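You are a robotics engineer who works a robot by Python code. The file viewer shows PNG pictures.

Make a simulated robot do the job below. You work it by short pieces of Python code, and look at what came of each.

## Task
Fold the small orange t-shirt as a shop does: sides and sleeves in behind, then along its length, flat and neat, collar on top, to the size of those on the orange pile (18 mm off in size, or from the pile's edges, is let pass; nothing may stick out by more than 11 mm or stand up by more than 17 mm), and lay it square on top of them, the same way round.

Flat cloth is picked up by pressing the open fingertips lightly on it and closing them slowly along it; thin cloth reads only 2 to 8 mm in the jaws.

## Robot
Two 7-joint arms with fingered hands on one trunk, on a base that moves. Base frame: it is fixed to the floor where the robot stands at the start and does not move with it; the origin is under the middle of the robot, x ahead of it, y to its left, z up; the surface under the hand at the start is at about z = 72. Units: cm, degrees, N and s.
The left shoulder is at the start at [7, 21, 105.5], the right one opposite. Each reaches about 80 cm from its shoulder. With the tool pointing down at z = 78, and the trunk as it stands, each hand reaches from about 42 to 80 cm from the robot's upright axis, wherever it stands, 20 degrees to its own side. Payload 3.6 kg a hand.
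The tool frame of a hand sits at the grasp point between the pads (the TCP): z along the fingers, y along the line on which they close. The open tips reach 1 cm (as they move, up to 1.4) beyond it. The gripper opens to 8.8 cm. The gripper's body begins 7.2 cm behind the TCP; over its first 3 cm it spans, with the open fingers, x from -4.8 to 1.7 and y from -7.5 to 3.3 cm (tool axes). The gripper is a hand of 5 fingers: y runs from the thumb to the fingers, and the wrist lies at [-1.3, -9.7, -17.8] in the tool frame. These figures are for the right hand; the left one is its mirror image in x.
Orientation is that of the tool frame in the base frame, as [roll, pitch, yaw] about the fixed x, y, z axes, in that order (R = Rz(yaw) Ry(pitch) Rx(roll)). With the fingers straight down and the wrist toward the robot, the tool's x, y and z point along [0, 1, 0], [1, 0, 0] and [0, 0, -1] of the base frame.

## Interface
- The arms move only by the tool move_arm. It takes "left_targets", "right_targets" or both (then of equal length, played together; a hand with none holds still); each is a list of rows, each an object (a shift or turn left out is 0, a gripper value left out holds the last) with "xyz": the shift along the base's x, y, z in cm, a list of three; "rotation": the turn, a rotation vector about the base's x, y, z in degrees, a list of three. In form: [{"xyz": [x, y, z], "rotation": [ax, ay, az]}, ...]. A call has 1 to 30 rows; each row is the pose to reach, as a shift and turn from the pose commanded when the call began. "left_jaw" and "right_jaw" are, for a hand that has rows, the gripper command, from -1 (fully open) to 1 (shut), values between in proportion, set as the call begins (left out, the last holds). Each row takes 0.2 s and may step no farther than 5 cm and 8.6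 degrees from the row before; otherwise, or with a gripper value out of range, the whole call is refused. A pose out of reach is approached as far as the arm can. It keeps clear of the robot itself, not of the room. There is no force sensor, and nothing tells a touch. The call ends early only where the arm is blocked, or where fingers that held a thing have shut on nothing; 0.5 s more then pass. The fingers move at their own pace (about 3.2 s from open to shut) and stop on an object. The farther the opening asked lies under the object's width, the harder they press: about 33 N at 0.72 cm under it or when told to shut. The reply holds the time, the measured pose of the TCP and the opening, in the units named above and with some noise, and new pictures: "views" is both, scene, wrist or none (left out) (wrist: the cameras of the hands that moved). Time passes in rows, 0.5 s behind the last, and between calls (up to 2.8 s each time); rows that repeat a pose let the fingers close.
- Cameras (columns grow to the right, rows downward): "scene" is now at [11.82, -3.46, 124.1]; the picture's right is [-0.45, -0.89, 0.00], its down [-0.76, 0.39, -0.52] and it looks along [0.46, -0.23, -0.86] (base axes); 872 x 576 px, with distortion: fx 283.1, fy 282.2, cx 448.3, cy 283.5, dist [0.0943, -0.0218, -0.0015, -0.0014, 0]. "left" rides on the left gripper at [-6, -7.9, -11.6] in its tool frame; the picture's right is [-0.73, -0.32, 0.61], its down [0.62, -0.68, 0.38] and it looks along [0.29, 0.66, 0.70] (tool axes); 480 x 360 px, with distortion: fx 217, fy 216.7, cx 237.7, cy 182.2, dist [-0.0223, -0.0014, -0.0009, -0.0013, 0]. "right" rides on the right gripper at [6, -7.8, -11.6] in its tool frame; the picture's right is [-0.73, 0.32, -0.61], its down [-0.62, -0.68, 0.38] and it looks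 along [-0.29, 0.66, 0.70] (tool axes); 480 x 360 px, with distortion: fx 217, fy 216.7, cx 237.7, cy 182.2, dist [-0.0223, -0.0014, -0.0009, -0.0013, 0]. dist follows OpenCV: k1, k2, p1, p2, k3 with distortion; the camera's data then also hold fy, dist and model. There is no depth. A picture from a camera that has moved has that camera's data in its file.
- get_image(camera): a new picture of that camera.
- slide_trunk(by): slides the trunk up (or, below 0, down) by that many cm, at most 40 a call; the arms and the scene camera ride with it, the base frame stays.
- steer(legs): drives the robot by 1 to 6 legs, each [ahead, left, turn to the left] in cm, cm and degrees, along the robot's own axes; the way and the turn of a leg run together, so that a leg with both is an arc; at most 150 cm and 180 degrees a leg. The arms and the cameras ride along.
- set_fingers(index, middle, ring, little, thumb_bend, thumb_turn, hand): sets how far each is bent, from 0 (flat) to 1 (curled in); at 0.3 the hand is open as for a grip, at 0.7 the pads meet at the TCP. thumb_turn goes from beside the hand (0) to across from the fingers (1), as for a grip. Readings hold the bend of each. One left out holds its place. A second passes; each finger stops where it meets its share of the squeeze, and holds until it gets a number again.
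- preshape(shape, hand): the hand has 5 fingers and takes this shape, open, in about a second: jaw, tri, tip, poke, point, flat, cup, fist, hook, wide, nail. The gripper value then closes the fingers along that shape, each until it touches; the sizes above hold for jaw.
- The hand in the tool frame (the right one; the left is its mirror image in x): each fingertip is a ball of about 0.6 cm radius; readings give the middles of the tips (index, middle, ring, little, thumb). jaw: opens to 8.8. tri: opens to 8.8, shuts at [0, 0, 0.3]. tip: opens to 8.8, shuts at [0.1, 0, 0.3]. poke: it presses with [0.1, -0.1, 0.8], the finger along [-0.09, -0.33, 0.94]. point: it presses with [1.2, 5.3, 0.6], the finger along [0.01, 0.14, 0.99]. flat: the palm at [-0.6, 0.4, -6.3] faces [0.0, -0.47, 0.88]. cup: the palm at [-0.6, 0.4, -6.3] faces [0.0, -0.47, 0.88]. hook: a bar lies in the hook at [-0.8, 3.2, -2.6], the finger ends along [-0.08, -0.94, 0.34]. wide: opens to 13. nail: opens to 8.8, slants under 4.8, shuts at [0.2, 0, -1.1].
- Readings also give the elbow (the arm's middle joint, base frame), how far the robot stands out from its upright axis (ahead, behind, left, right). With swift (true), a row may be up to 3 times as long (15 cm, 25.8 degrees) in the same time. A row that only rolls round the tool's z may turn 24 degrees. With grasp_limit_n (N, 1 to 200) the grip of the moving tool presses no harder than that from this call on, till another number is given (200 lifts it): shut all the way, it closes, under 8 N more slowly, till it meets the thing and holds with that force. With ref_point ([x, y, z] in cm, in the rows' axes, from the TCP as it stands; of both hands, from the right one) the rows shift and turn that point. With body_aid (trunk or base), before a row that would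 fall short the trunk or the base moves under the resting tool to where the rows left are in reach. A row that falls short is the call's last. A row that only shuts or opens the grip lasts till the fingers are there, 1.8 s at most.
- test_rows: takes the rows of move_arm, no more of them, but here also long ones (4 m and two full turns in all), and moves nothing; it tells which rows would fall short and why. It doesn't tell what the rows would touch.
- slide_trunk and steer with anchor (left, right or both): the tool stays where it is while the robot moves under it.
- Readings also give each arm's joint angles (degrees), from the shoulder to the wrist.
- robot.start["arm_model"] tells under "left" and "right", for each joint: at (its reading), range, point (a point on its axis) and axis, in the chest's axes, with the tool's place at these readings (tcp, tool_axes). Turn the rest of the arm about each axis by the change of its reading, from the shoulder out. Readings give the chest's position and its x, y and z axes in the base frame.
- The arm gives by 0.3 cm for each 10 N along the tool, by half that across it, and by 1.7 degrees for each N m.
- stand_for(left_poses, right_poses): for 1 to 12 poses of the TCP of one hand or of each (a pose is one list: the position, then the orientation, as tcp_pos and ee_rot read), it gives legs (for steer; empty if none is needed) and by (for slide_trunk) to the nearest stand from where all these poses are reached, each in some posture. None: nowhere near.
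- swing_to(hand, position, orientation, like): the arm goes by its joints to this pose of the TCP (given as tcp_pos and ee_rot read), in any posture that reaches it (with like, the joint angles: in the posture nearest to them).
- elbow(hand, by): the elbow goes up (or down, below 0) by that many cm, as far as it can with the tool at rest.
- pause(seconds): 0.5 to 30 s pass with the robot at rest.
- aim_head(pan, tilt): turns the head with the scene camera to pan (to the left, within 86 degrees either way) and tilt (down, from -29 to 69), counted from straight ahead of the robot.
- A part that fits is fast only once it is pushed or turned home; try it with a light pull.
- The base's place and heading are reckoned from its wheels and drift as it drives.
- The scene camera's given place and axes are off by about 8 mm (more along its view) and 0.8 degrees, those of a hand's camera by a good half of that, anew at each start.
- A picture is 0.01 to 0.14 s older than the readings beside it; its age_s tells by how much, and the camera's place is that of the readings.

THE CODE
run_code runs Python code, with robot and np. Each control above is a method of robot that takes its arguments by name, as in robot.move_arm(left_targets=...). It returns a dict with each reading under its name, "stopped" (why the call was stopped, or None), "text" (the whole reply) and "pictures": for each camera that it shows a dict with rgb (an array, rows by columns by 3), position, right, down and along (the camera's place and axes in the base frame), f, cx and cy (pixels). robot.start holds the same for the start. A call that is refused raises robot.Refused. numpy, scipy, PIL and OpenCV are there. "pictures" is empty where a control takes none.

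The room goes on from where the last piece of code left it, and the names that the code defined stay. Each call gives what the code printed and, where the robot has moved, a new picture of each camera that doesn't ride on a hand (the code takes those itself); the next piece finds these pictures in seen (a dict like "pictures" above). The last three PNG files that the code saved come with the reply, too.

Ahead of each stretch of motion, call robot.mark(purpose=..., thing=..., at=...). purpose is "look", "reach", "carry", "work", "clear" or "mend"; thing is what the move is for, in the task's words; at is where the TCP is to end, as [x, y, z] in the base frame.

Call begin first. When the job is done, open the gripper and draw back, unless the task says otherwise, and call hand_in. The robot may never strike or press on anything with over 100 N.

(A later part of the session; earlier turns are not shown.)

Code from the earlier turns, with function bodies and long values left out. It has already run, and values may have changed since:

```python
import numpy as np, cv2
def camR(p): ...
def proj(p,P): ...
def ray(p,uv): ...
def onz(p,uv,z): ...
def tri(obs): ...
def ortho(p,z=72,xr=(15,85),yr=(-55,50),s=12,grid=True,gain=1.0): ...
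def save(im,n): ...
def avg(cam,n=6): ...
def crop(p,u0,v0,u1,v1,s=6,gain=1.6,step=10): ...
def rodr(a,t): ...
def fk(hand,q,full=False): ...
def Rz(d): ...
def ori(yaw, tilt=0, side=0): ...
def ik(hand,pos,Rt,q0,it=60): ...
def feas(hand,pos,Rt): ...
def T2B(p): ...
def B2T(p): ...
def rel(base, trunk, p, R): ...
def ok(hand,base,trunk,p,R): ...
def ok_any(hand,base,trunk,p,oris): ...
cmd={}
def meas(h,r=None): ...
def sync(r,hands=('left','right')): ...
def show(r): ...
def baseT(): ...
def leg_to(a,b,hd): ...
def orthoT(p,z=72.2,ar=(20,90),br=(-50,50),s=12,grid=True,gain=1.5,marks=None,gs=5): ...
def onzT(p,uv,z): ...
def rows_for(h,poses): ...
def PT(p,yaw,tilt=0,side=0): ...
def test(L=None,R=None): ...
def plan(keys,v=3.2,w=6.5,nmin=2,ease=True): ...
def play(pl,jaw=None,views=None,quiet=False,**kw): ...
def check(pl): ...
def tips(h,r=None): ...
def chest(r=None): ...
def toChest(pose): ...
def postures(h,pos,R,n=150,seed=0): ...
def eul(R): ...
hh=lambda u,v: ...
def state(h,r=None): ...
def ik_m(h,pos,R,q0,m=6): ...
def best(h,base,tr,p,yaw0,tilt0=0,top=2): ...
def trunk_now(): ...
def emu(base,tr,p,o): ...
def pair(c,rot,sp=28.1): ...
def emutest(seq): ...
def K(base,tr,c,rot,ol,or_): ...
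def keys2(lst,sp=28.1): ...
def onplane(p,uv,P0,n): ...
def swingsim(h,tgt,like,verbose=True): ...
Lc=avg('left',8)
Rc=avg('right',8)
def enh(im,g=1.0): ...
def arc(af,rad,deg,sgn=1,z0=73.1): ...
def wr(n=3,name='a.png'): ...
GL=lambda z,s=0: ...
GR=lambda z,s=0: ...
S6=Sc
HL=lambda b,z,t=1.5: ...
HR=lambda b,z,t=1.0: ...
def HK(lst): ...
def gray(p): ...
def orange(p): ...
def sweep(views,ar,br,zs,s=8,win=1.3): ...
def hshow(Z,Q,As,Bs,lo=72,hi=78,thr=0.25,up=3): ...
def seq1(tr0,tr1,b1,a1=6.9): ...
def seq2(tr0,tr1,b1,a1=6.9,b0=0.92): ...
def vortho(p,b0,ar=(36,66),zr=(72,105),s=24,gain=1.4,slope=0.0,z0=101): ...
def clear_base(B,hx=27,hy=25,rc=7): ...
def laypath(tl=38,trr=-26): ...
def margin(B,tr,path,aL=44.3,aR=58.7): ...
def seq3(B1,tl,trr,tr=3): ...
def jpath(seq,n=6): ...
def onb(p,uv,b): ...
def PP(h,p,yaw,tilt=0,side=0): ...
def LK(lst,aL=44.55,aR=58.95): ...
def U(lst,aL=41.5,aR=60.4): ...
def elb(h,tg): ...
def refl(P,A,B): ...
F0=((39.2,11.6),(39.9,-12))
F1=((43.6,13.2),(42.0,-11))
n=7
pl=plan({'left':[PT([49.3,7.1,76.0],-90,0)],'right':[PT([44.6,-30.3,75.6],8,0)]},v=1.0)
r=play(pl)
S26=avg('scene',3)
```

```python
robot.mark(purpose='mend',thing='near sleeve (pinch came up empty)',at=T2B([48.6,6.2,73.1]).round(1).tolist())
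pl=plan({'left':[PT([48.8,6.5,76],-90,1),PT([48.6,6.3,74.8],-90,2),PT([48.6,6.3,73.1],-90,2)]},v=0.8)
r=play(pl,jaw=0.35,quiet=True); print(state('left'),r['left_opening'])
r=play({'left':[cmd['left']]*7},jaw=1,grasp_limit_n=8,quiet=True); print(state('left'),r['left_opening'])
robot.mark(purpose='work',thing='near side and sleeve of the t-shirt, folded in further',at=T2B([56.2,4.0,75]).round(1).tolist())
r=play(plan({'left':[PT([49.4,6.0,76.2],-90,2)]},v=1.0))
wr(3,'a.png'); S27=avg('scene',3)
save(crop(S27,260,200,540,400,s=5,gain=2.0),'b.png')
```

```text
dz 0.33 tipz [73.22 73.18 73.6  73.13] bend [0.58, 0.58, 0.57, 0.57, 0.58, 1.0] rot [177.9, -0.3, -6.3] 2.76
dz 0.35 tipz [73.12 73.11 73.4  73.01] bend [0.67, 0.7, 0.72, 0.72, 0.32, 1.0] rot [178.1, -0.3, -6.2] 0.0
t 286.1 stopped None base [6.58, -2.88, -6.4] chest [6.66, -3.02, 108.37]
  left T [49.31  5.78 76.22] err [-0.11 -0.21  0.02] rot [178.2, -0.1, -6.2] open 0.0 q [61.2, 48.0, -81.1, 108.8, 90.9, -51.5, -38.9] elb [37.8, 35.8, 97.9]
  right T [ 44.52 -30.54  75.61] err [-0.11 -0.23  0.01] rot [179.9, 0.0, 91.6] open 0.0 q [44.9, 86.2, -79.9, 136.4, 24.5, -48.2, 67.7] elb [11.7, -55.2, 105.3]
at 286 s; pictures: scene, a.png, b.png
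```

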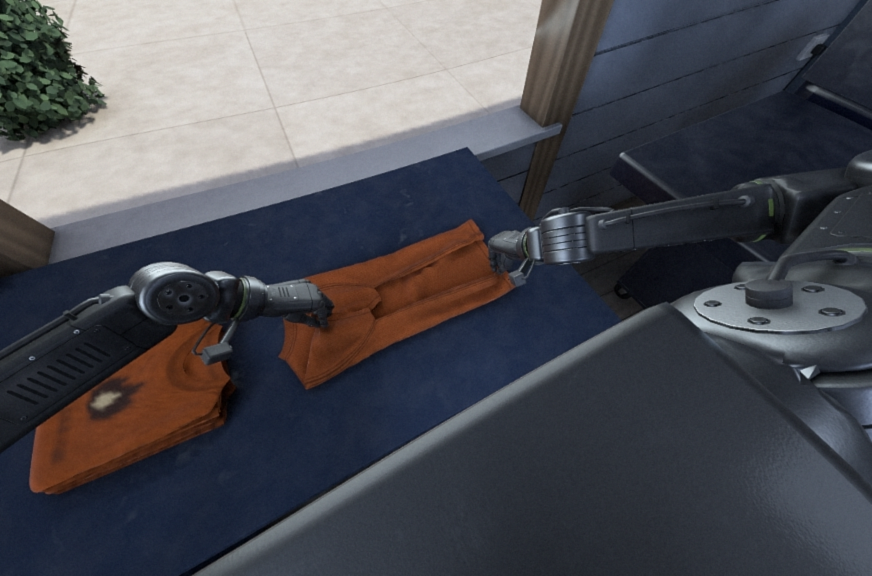

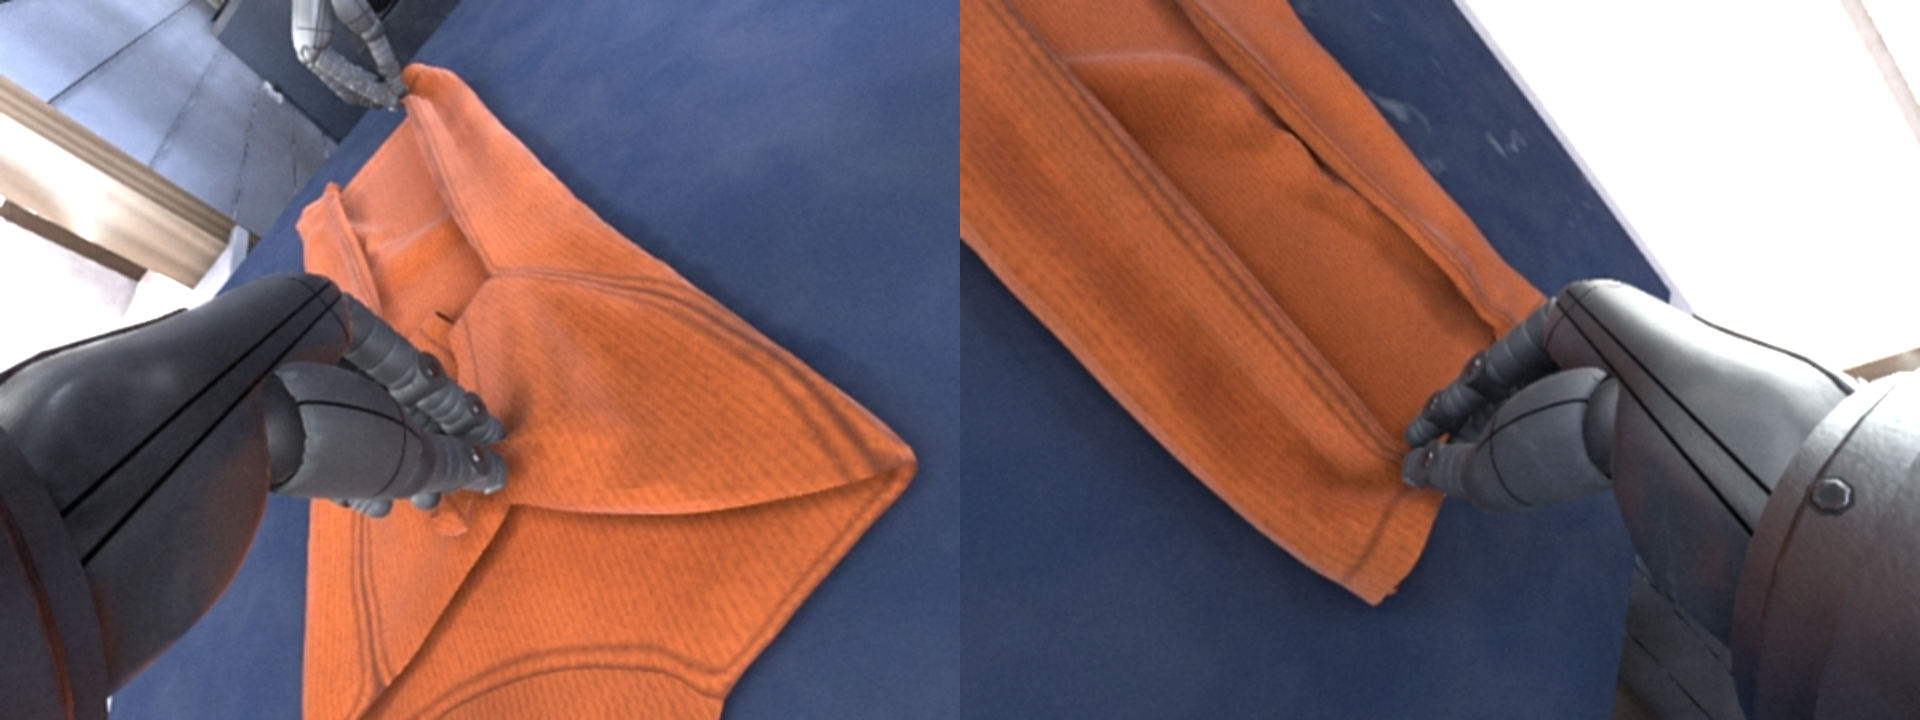

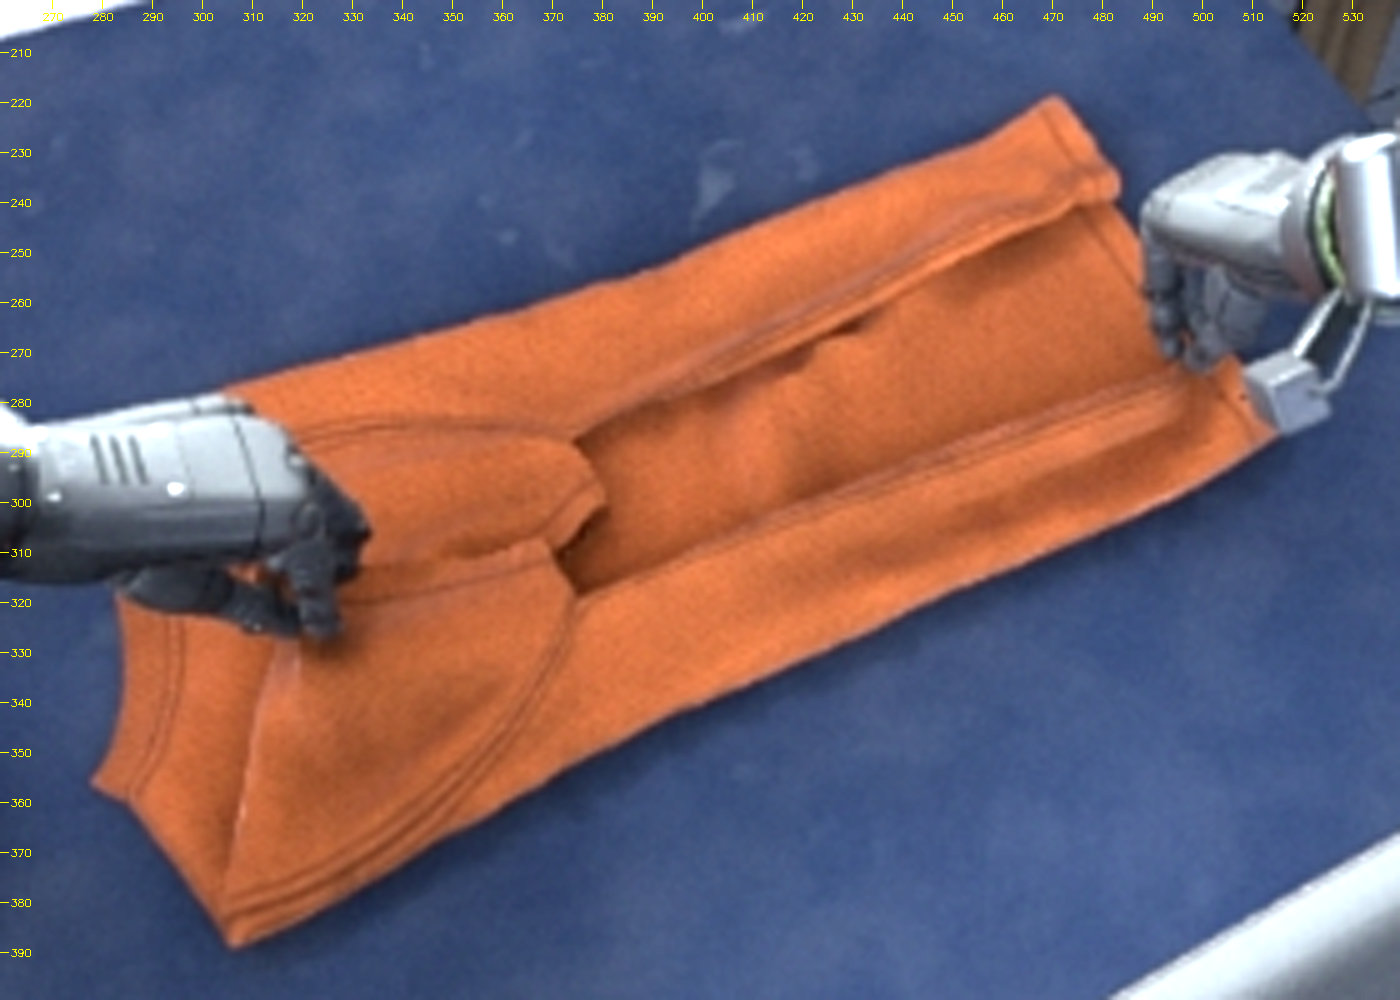

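```python
pl=plan({'left':[PT([52,4.7,76.2],-94,2),PT([55.0,3.6,75.6],-99,2)],'right':[PT([46.3,-30.2,75.4],8,-4),PT([48.1,-30.1,74.9],8,-10)]},v=1.1)
if check(pl):
    r=play(pl)
    wr(3,'a.png'); S28=avg('scene',4)
    save(orthoT(S28,z=73,ar=(32,70),br=(-38,26),s=24,gain=1.8),'b.png')
    save(np.hstack([orthoT(Lc,z=72.8,ar=(37,67),br=(-14,18),s=26,gain=1.2),orthoT(Rc,z=72.8,ar=(37,67),br=(-38,-8),s=26,gain=1.4)]),'c.png')
```

```text
8 rows: ['every row is in reach']
t 288.3 stopped None base [6.58, -2.88, -6.4] chest [6.71, -3.04, 108.36]
  left T [54.93  3.37 75.59] err [-0.09 -0.22 -0.01] rot [178.1, 0.1, -15.2] open 0.0 q [64.0, 35.7, -79.9, 88.9, 101.2, -59.5, -57.2] elb [41.3, 30.2, 97.2]
  right T [ 48.05 -30.4   74.9 ] err [-0.09 -0.29  0.  ] rot [-170.0, 0.1, 91.6] open 0.0 q [55.9, 76.9, -82.1, 125.6, 46.1, -55.9, 53.2] elb [16.3, -54.5, 103.2]
at 288 s; pictures: scene, a.png, b.png, c.png
```

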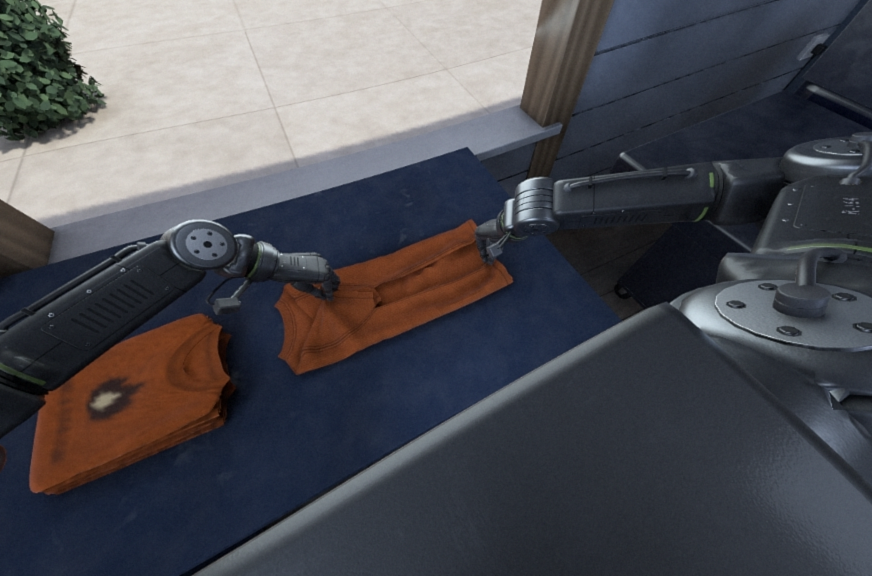

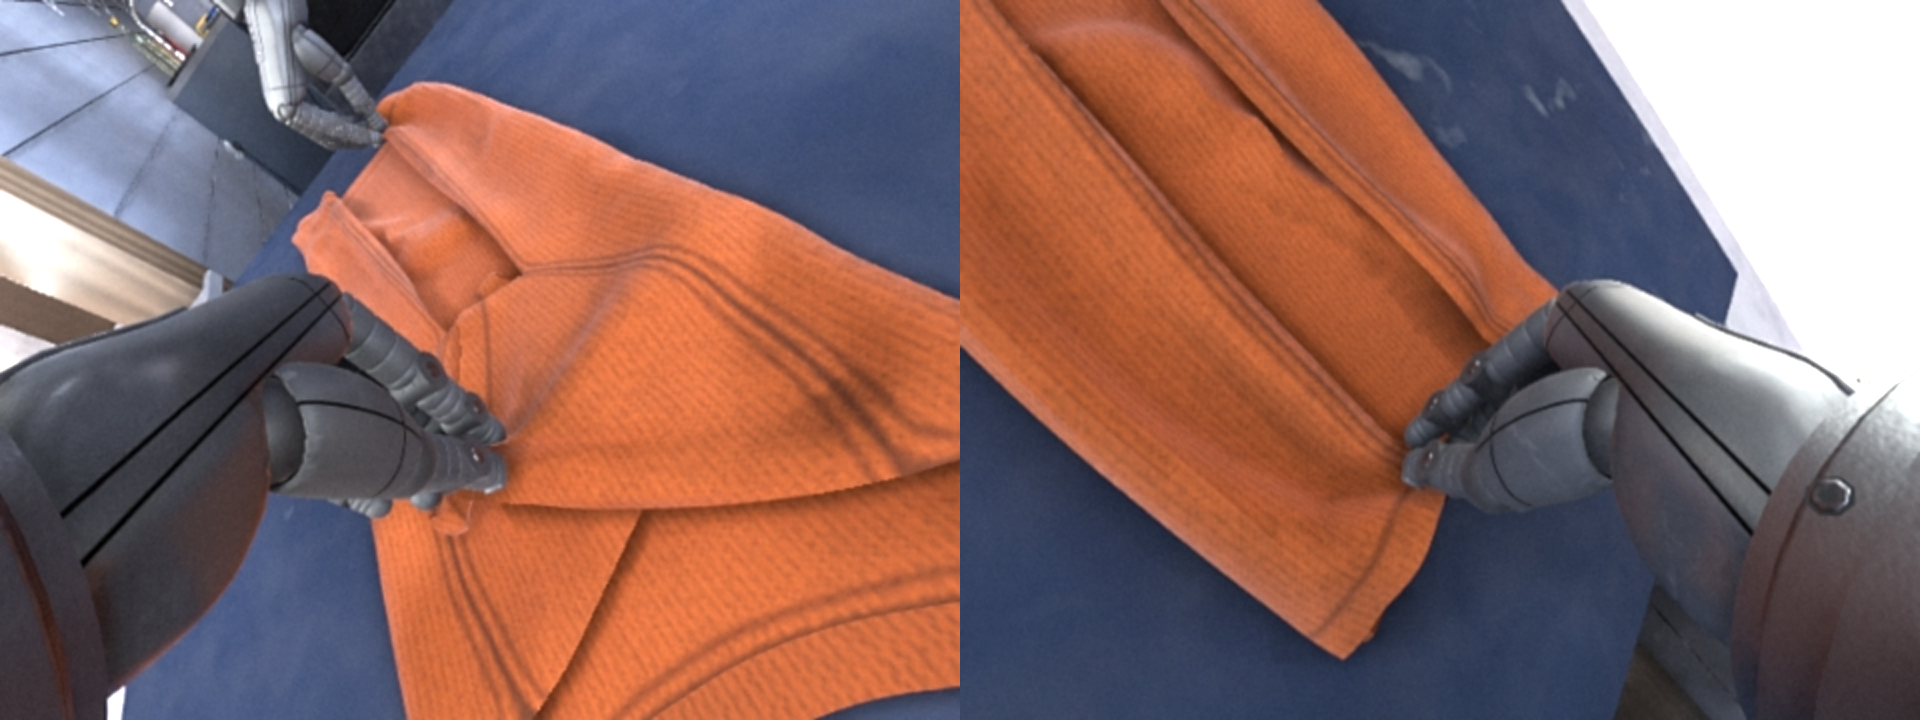

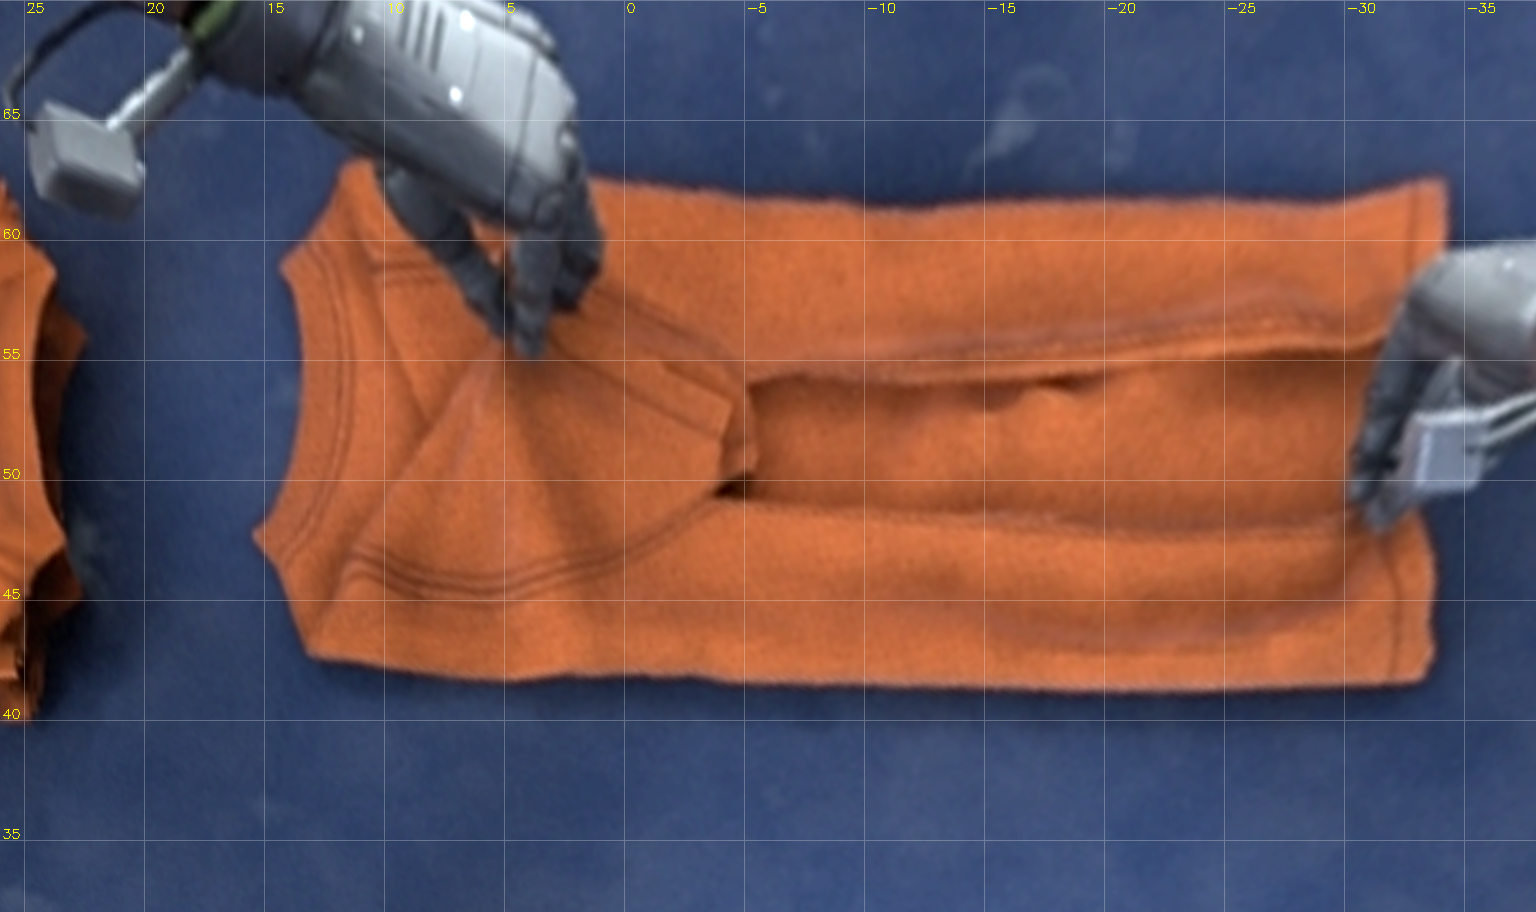

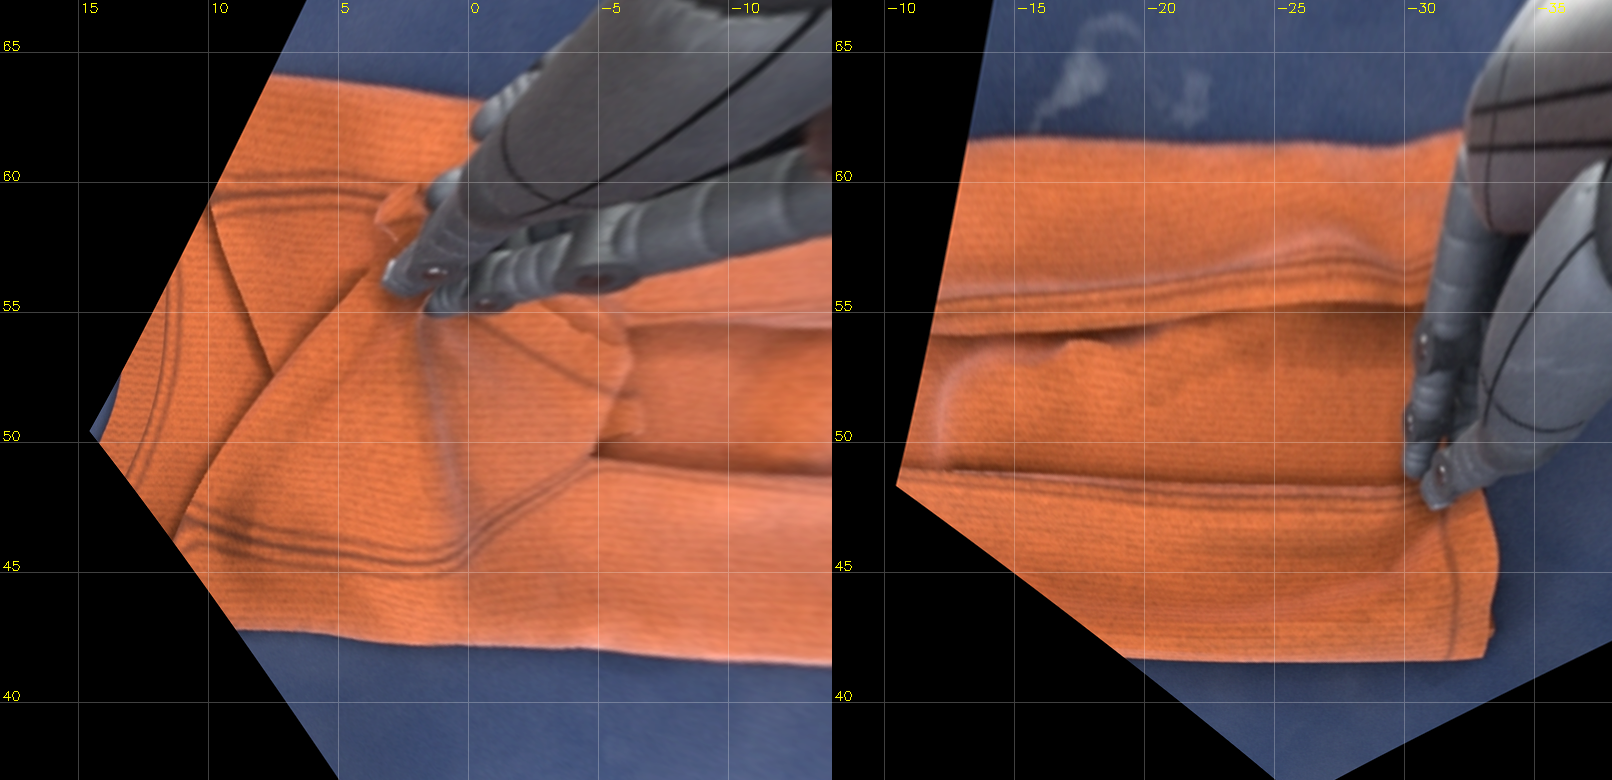

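```python
pl=plan({'left':[PT([56.9,3.3,75.0],-101,2)],'right':[PT([49.4,-30.1,74.4],8,-14)]},v=0.8)
r=play(pl,quiet=True)
robot.mark(purpose='clear',thing='near sleeve and side flap',at=T2B([57.3,3.5,79]).round(1).tolist())
r=play({h:[cmd[h]]*3 for h in cmd},jaw=0.35,quiet=True)
pl=plan({'left':[PT([57.2,3.5,78.5],-101,2),PT([52,5,84],-95,0),PT([44,2,87],-90,0)],'right':[PT([50.3,-30.1,77.5],10,-10),PT([55,-31,81],50,0),PT([58.5,-32,82],90,5)]},v=3,w=7.5)
if check(pl):
    r=play(pl)
    wr(4,'a.png'); S29=avg('scene',5)
    save(orthoT(S29,z=73,ar=(32,70),br=(-38,26),s=24,gain=1.8),'b.png')
    save(np.hstack([orthoT(Lc,z=72.8,ar=(37,67),br=(-14,18),s=26,gain=1.2),orthoT(Rc,z=72.8,ar=(37,67),br=(-38,-8),s=26,gain=1.4)]),'c.png')
```

```text
15 rows: ['every row is in reach']
t 294.8 stopped None base [6.58, -2.88, -6.4] chest [6.75, -3.04, 108.29]
  left T [43.95  1.76 87.04] err [-0.07 -0.23  0.04] rot [-179.9, -0.2, -6.4] open 2.94 q [74.8, 46.7, -79.8, 126.3, 89.1, -59.2, -14.0] elb [40.1, 35.1, 102.7]
  right T [ 58.48 -32.24  81.99] err [-0.05 -0.23 -0.01] rot [174.8, -0.1, 173.6] open 3.03 q [66.0, 59.4, -70.6, 75.7, 120.6, -76.5, -81.9] elb [25.2, -51.2, 101.9]
at 295 s; pictures: scene, a.png, b.png, c.png
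```

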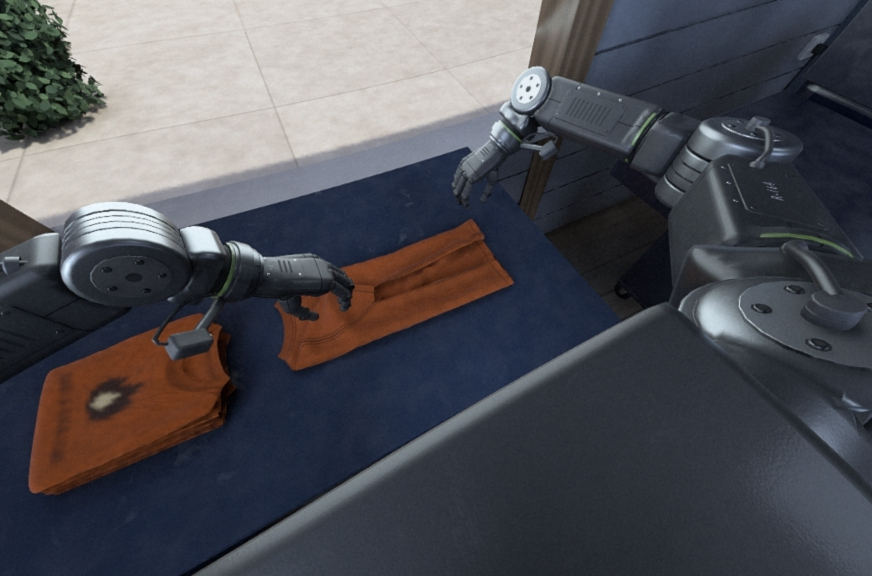

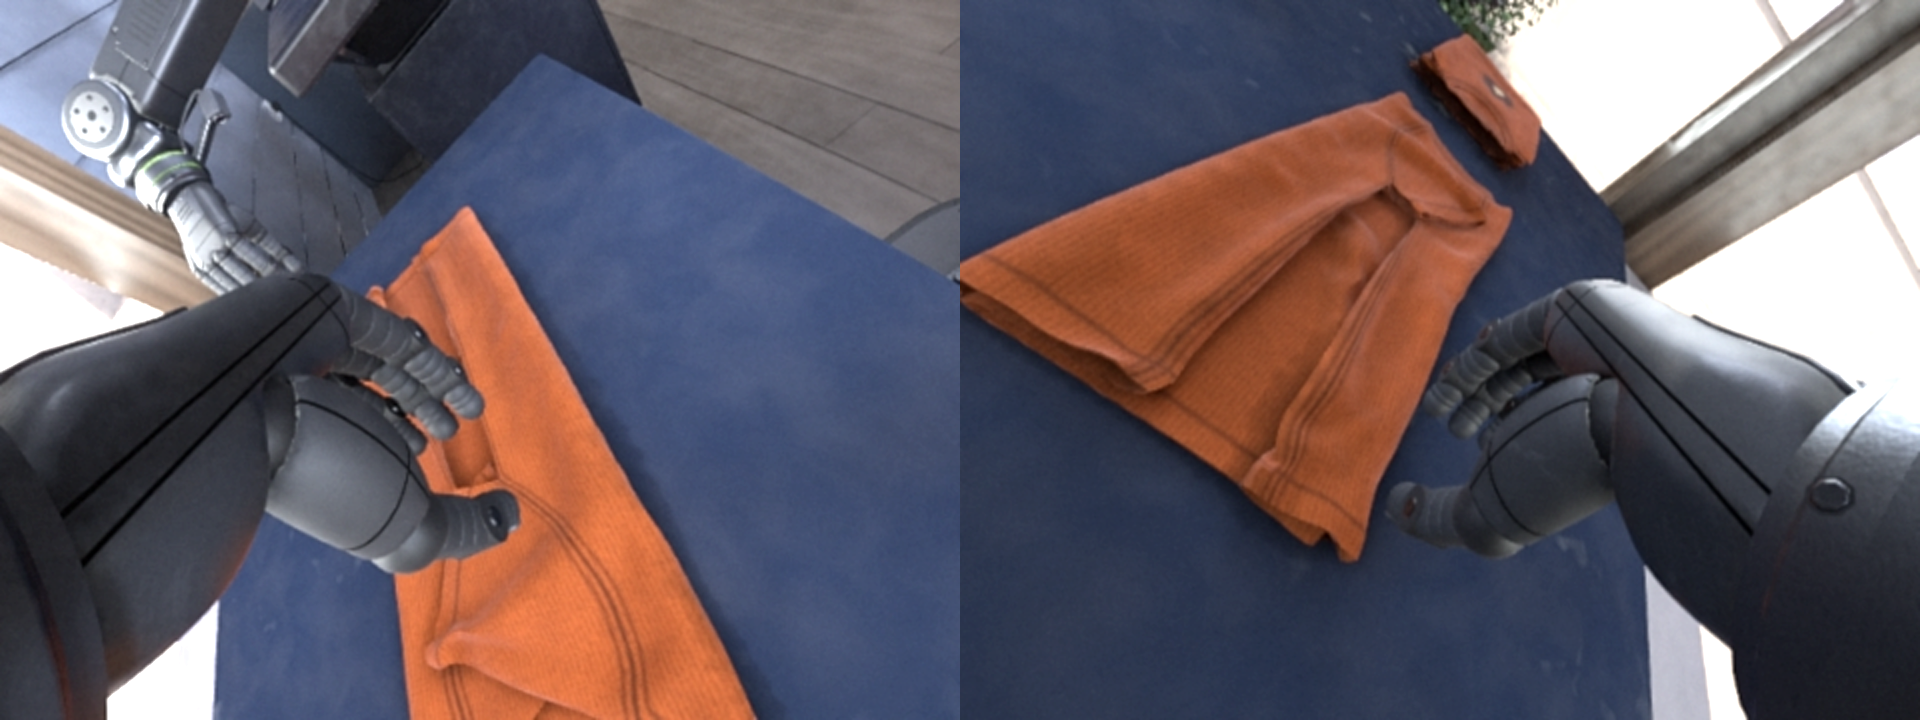

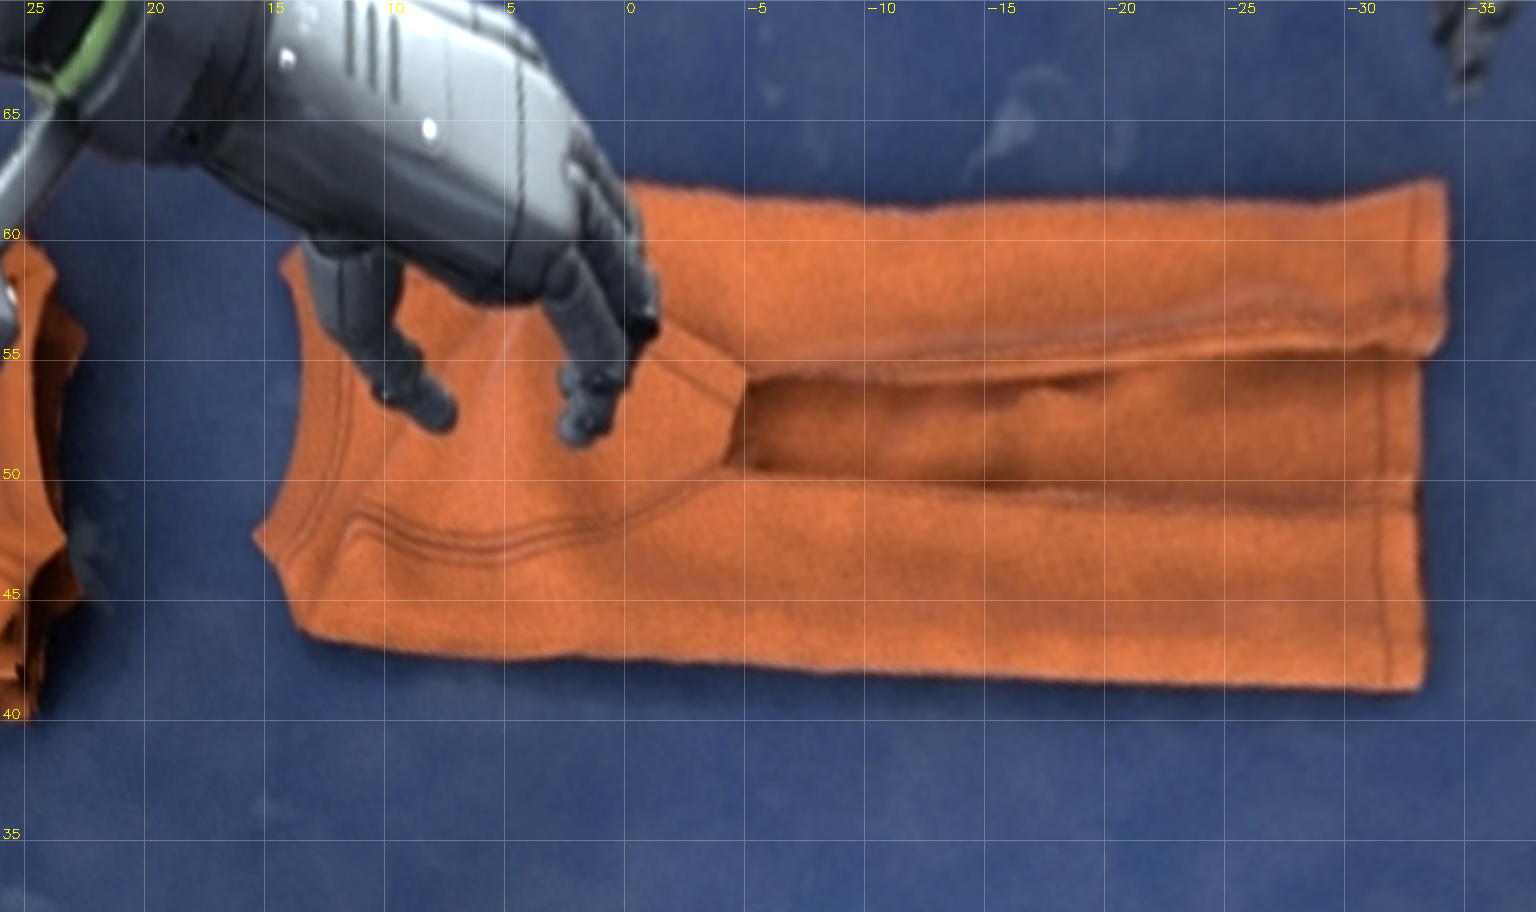

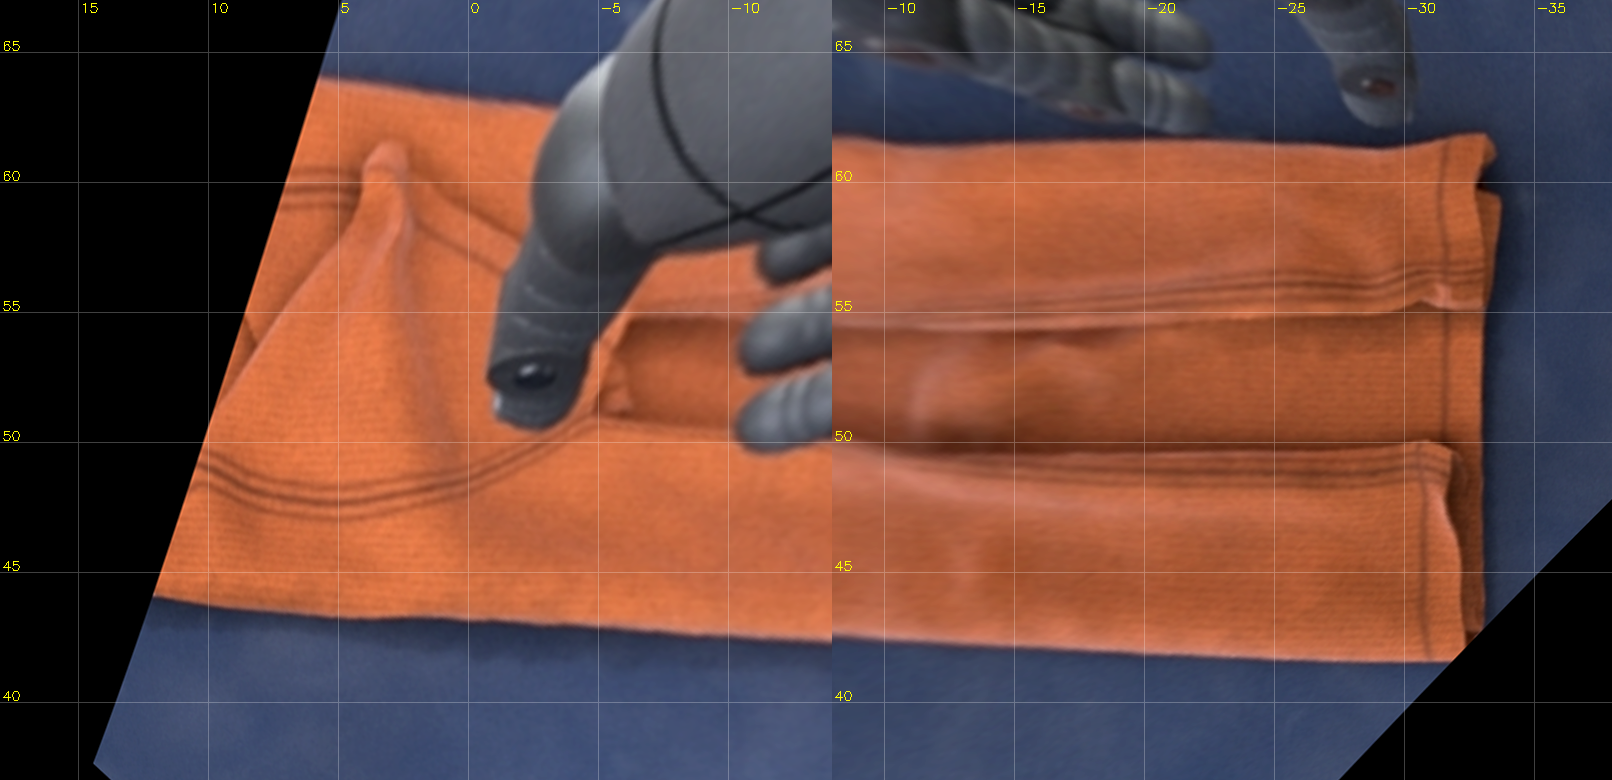

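```python
L29,R29=Lc,Rc
save(np.hstack([crop(L29,185,270,335,360,s=8,gain=1.1)]),'a.png')
save(crop(R29,190,30,290,130,s=9,gain=1.5),'b.png')
for z in (73,73.5,74,74.5,75,75.5): print(z,onzT(L29,[(213.5,328),(224,316),(240,322)],z).round(1).tolist(),onzT(R29,[(262,111),(258,106)],z).round(1).tolist())
```

```text
73 [[61.2, 3.1, 73.0], [58.9, 2.5, 73.0], [56.7, 4.1, 73.0]] [[60.6, 4.9, 73.0], [59.2, 5.3, 73.0]]
73.5 [[60.7, 3.2, 73.5], [58.5, 2.6, 73.5], [56.3, 4.2, 73.5]] [[60.4, 3.8, 73.5], [59.0, 4.1, 73.5]]
74 [[60.3, 3.3, 74.0], [58.1, 2.7, 74.0], [56.0, 4.3, 74.0]] [[60.2, 2.6, 74.0], [58.9, 2.9, 74.0]]
74.5 [[59.8, 3.4, 74.5], [57.7, 2.9, 74.5], [55.6, 4.4, 74.5]] [[60.0, 1.5, 74.5], [58.7, 1.8, 74.5]]
75 [[59.4, 3.6, 75.0], [57.3, 3.0, 75.0], [55.2, 4.5, 75.0]] [[59.8, 0.3, 75.0], [58.5, 0.6, 75.0]]
75.5 [[58.9, 3.7, 75.5], [56.9, 3.2, 75.5], [54.9, 4.6, 75.5]] [[59.6, -0.8, 75.5], [58.4, -0.6, 75.5]]
at 295 s; pictures: a.png, b.png
```

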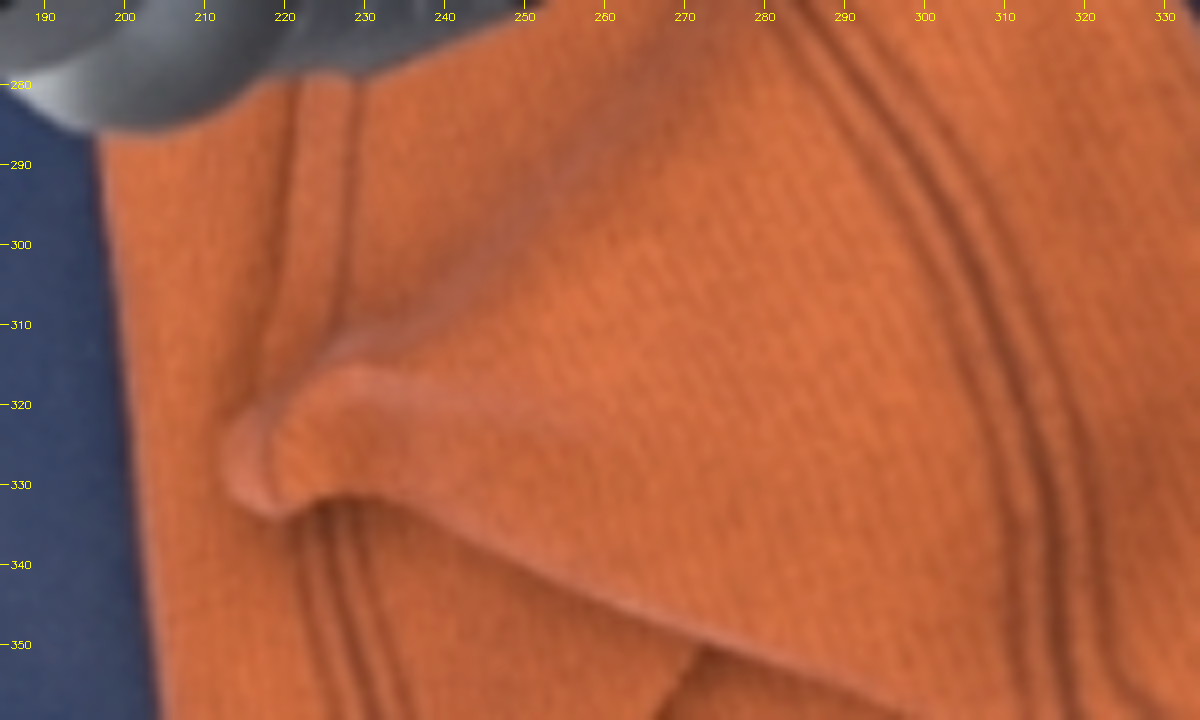

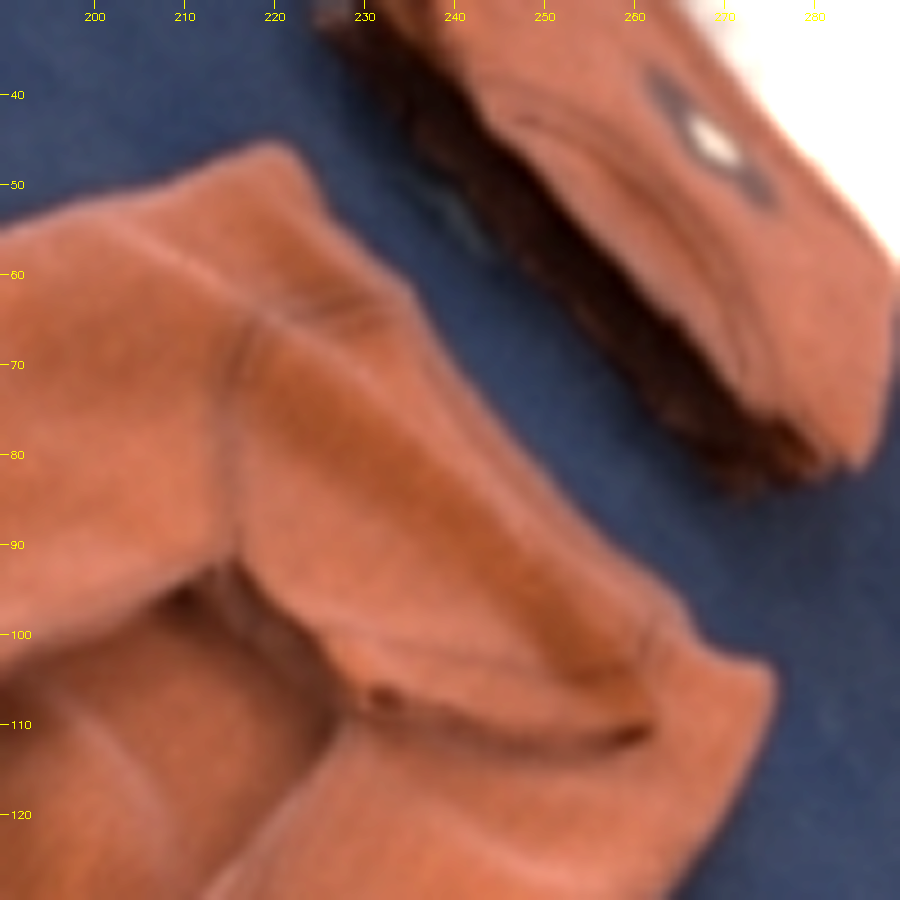

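```python
A=orthoT(S6,z=72.6,ar=(36,66),br=(-38,26),s=22,gain=1.8); B=orthoT(S28,z=72.6,ar=(36,66),br=(-38,26),s=22,gain=1.8)
save(np.vstack([A,B]),'a.png')
for b0 in (-4.5,-6):
    for hd in (0,-4):
        B0=(7,b0,hd); s=[]
        def add(b,z,tl,tr,aL,aR): s.append((B0,3,[aL,b,z],(-90,tl,0),[aR,b,z],(90,tr,0)))
        add(-20,84,0,0,43.7,59); add(-32.3,73,-5,5,43.7,59); add(-32,73,-10,10,43.7,59); add(-33.5,75,-8,10,43.7,59); add(-10,84,5,-3,44.5,60); add(11.5,75,20,-12,45.8,61)
        print(B0); emutest(s)
```

```text
(7, -4.5, 0)
["left hand would fall short: row 4 (row 4: the arm would meet the robot's body; short by 2.3 cm and 2.0 degrees; another posture of the arm reaches the last pose; with body_aid the robot looks for a place from which the rows are in reach)"]
(7, -4.5, -4)
['right hand would fall short: row 6 (row 6: joint 2 at its end (1 is at the shoulder); short by 0.9 cm and 0.0 degrees; the last pose is in reach with the trunk moved by -5.0 cm; with body_aid the robot looks for a place from which the rows are in reach)']
(7, -6, 0)
['every row is in reach']
(7, -6, -4)
['right hand would fall short: row 6 (row 6: joint 2 at its end (1 is at the shoulder); short by 2.2 cm and 1.0 degrees; the last pose is in reach with the trunk moved by -15.0 cm; with body_aid the robot looks for a place from which the rows are in reach)']
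at 295 s; pictures: scene, a.png
```

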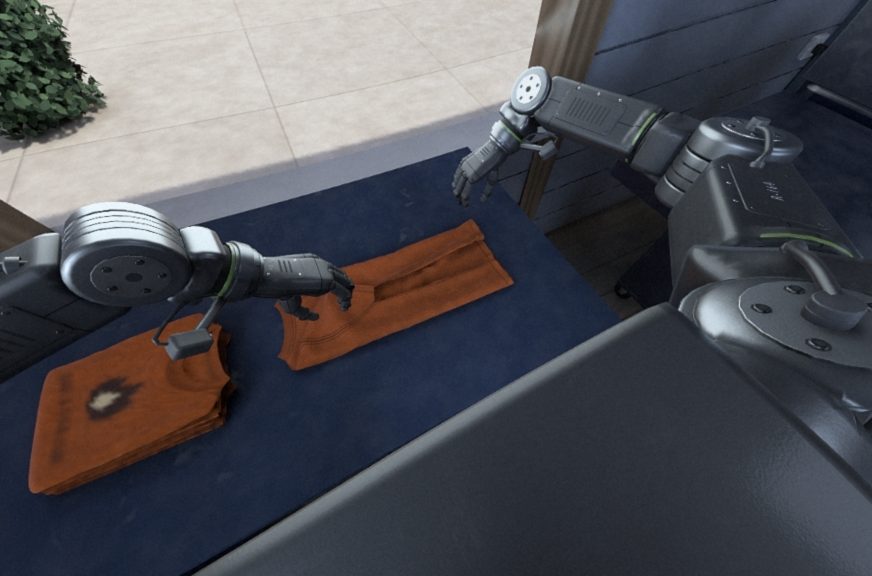

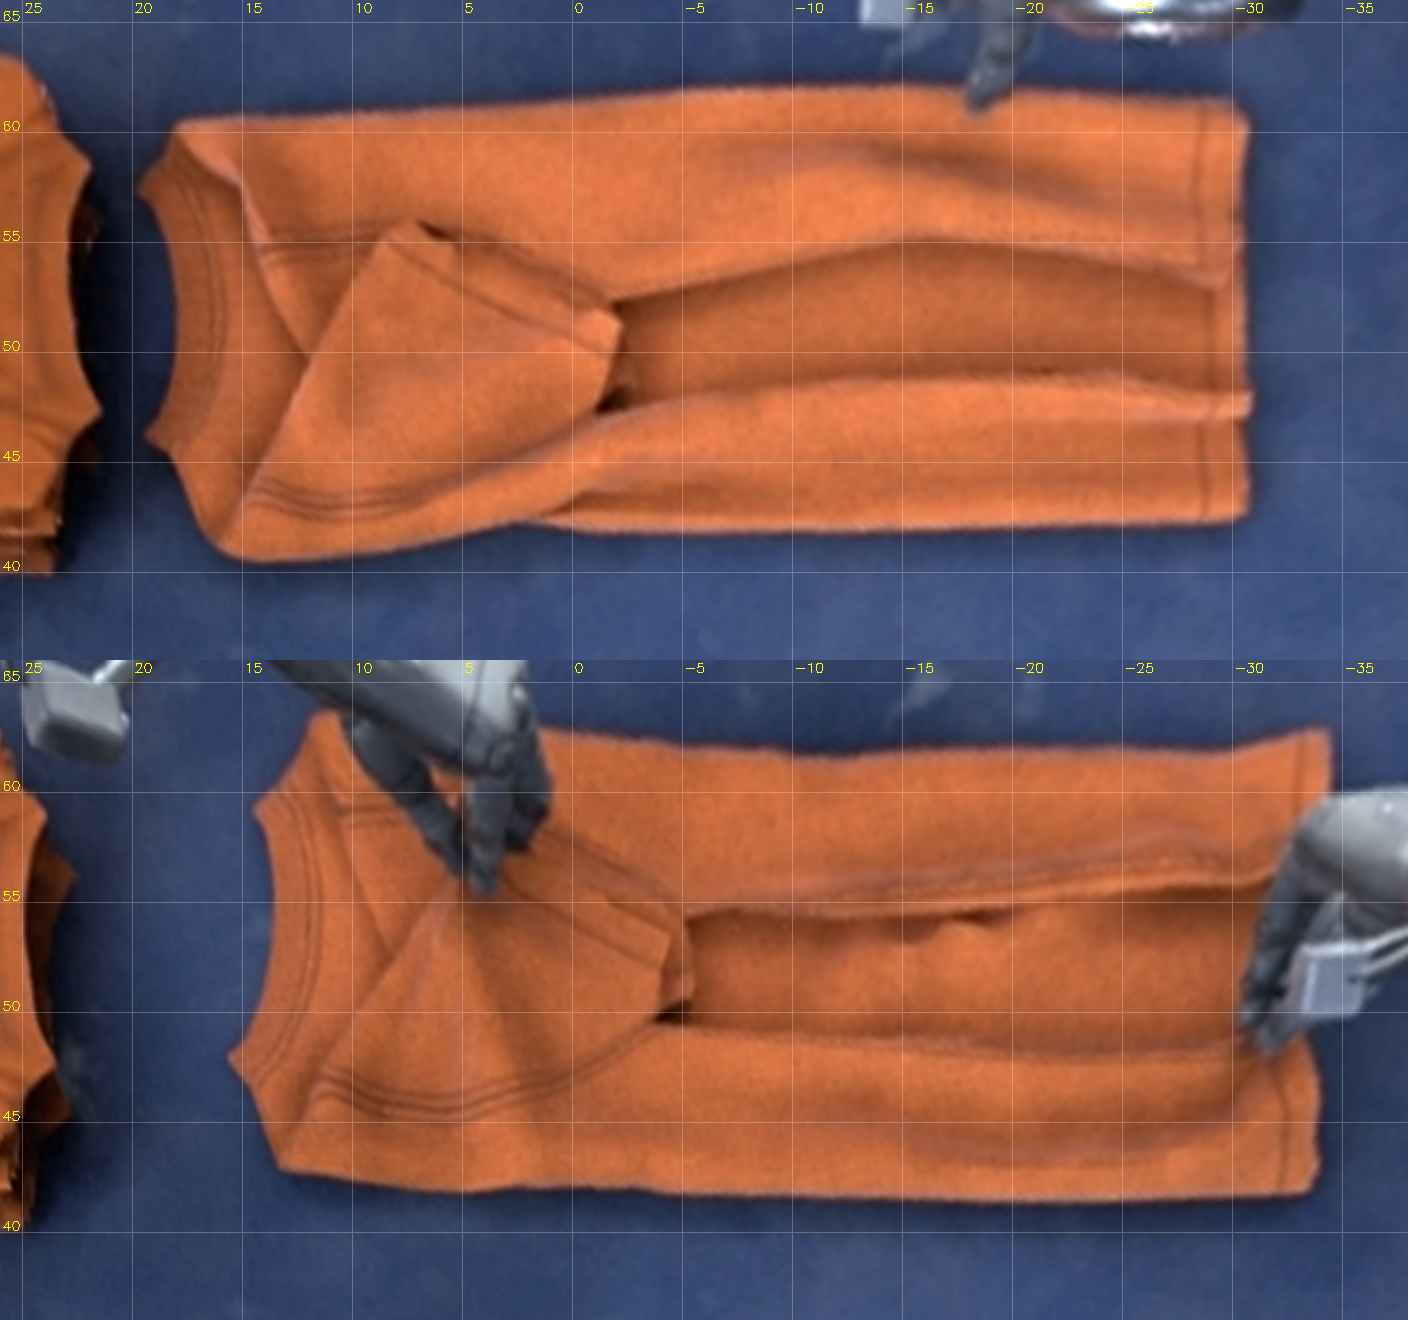

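```python
robot.mark(purpose='work',thing='near sleeve, smoothed flat',at=T2B([57,9.5,75.6]).round(1).tolist())
pl=plan({'left':[PT([53,1.5,80],-90,-12),PT([56.8,1.3,76.6],-90,-20),PT([57,2.6,75.6],-90,-20),PT([57,8.3,75.55],-90,-20),PT([56,10.5,78.5],-90,-15),PT([51,9,84],-90,-3)]},v=2.0)
if check(pl):
    r=play(pl)
    wr(4,'a.png'); S30=avg('scene',4)
    save(np.hstack([orthoT(Lc,z=73.3,ar=(37,67),br=(-14,18),s=26,gain=1.2),orthoT(S30,z=73.3,ar=(37,67),br=(-14,18),s=26,gain=1.8)]),'c.png')
```

```text
20 rows: ['every row is in reach']
t 299.2 stopped None base [6.58, -2.88, -6.4] chest [6.75, -3.02, 108.35]
  left T [50.95  8.76 84.04] err [-0.08 -0.23  0.04] rot [-176.9, -0.1, -6.4] open 2.94 q [72.7, 51.0, -79.4, 111.0, 97.8, -62.4, -36.0] elb [38.6, 36.9, 102.5]
  right T [ 58.47 -32.21  81.99] err [-0.06 -0.2  -0.01] rot [174.8, -0.1, 173.5] open 3.03 q [65.9, 59.4, -70.7, 75.8, 120.5, -76.4, -81.8] elb [25.2, -51.2, 101.9]
at 299 s; pictures: scene, a.png, c.png
```

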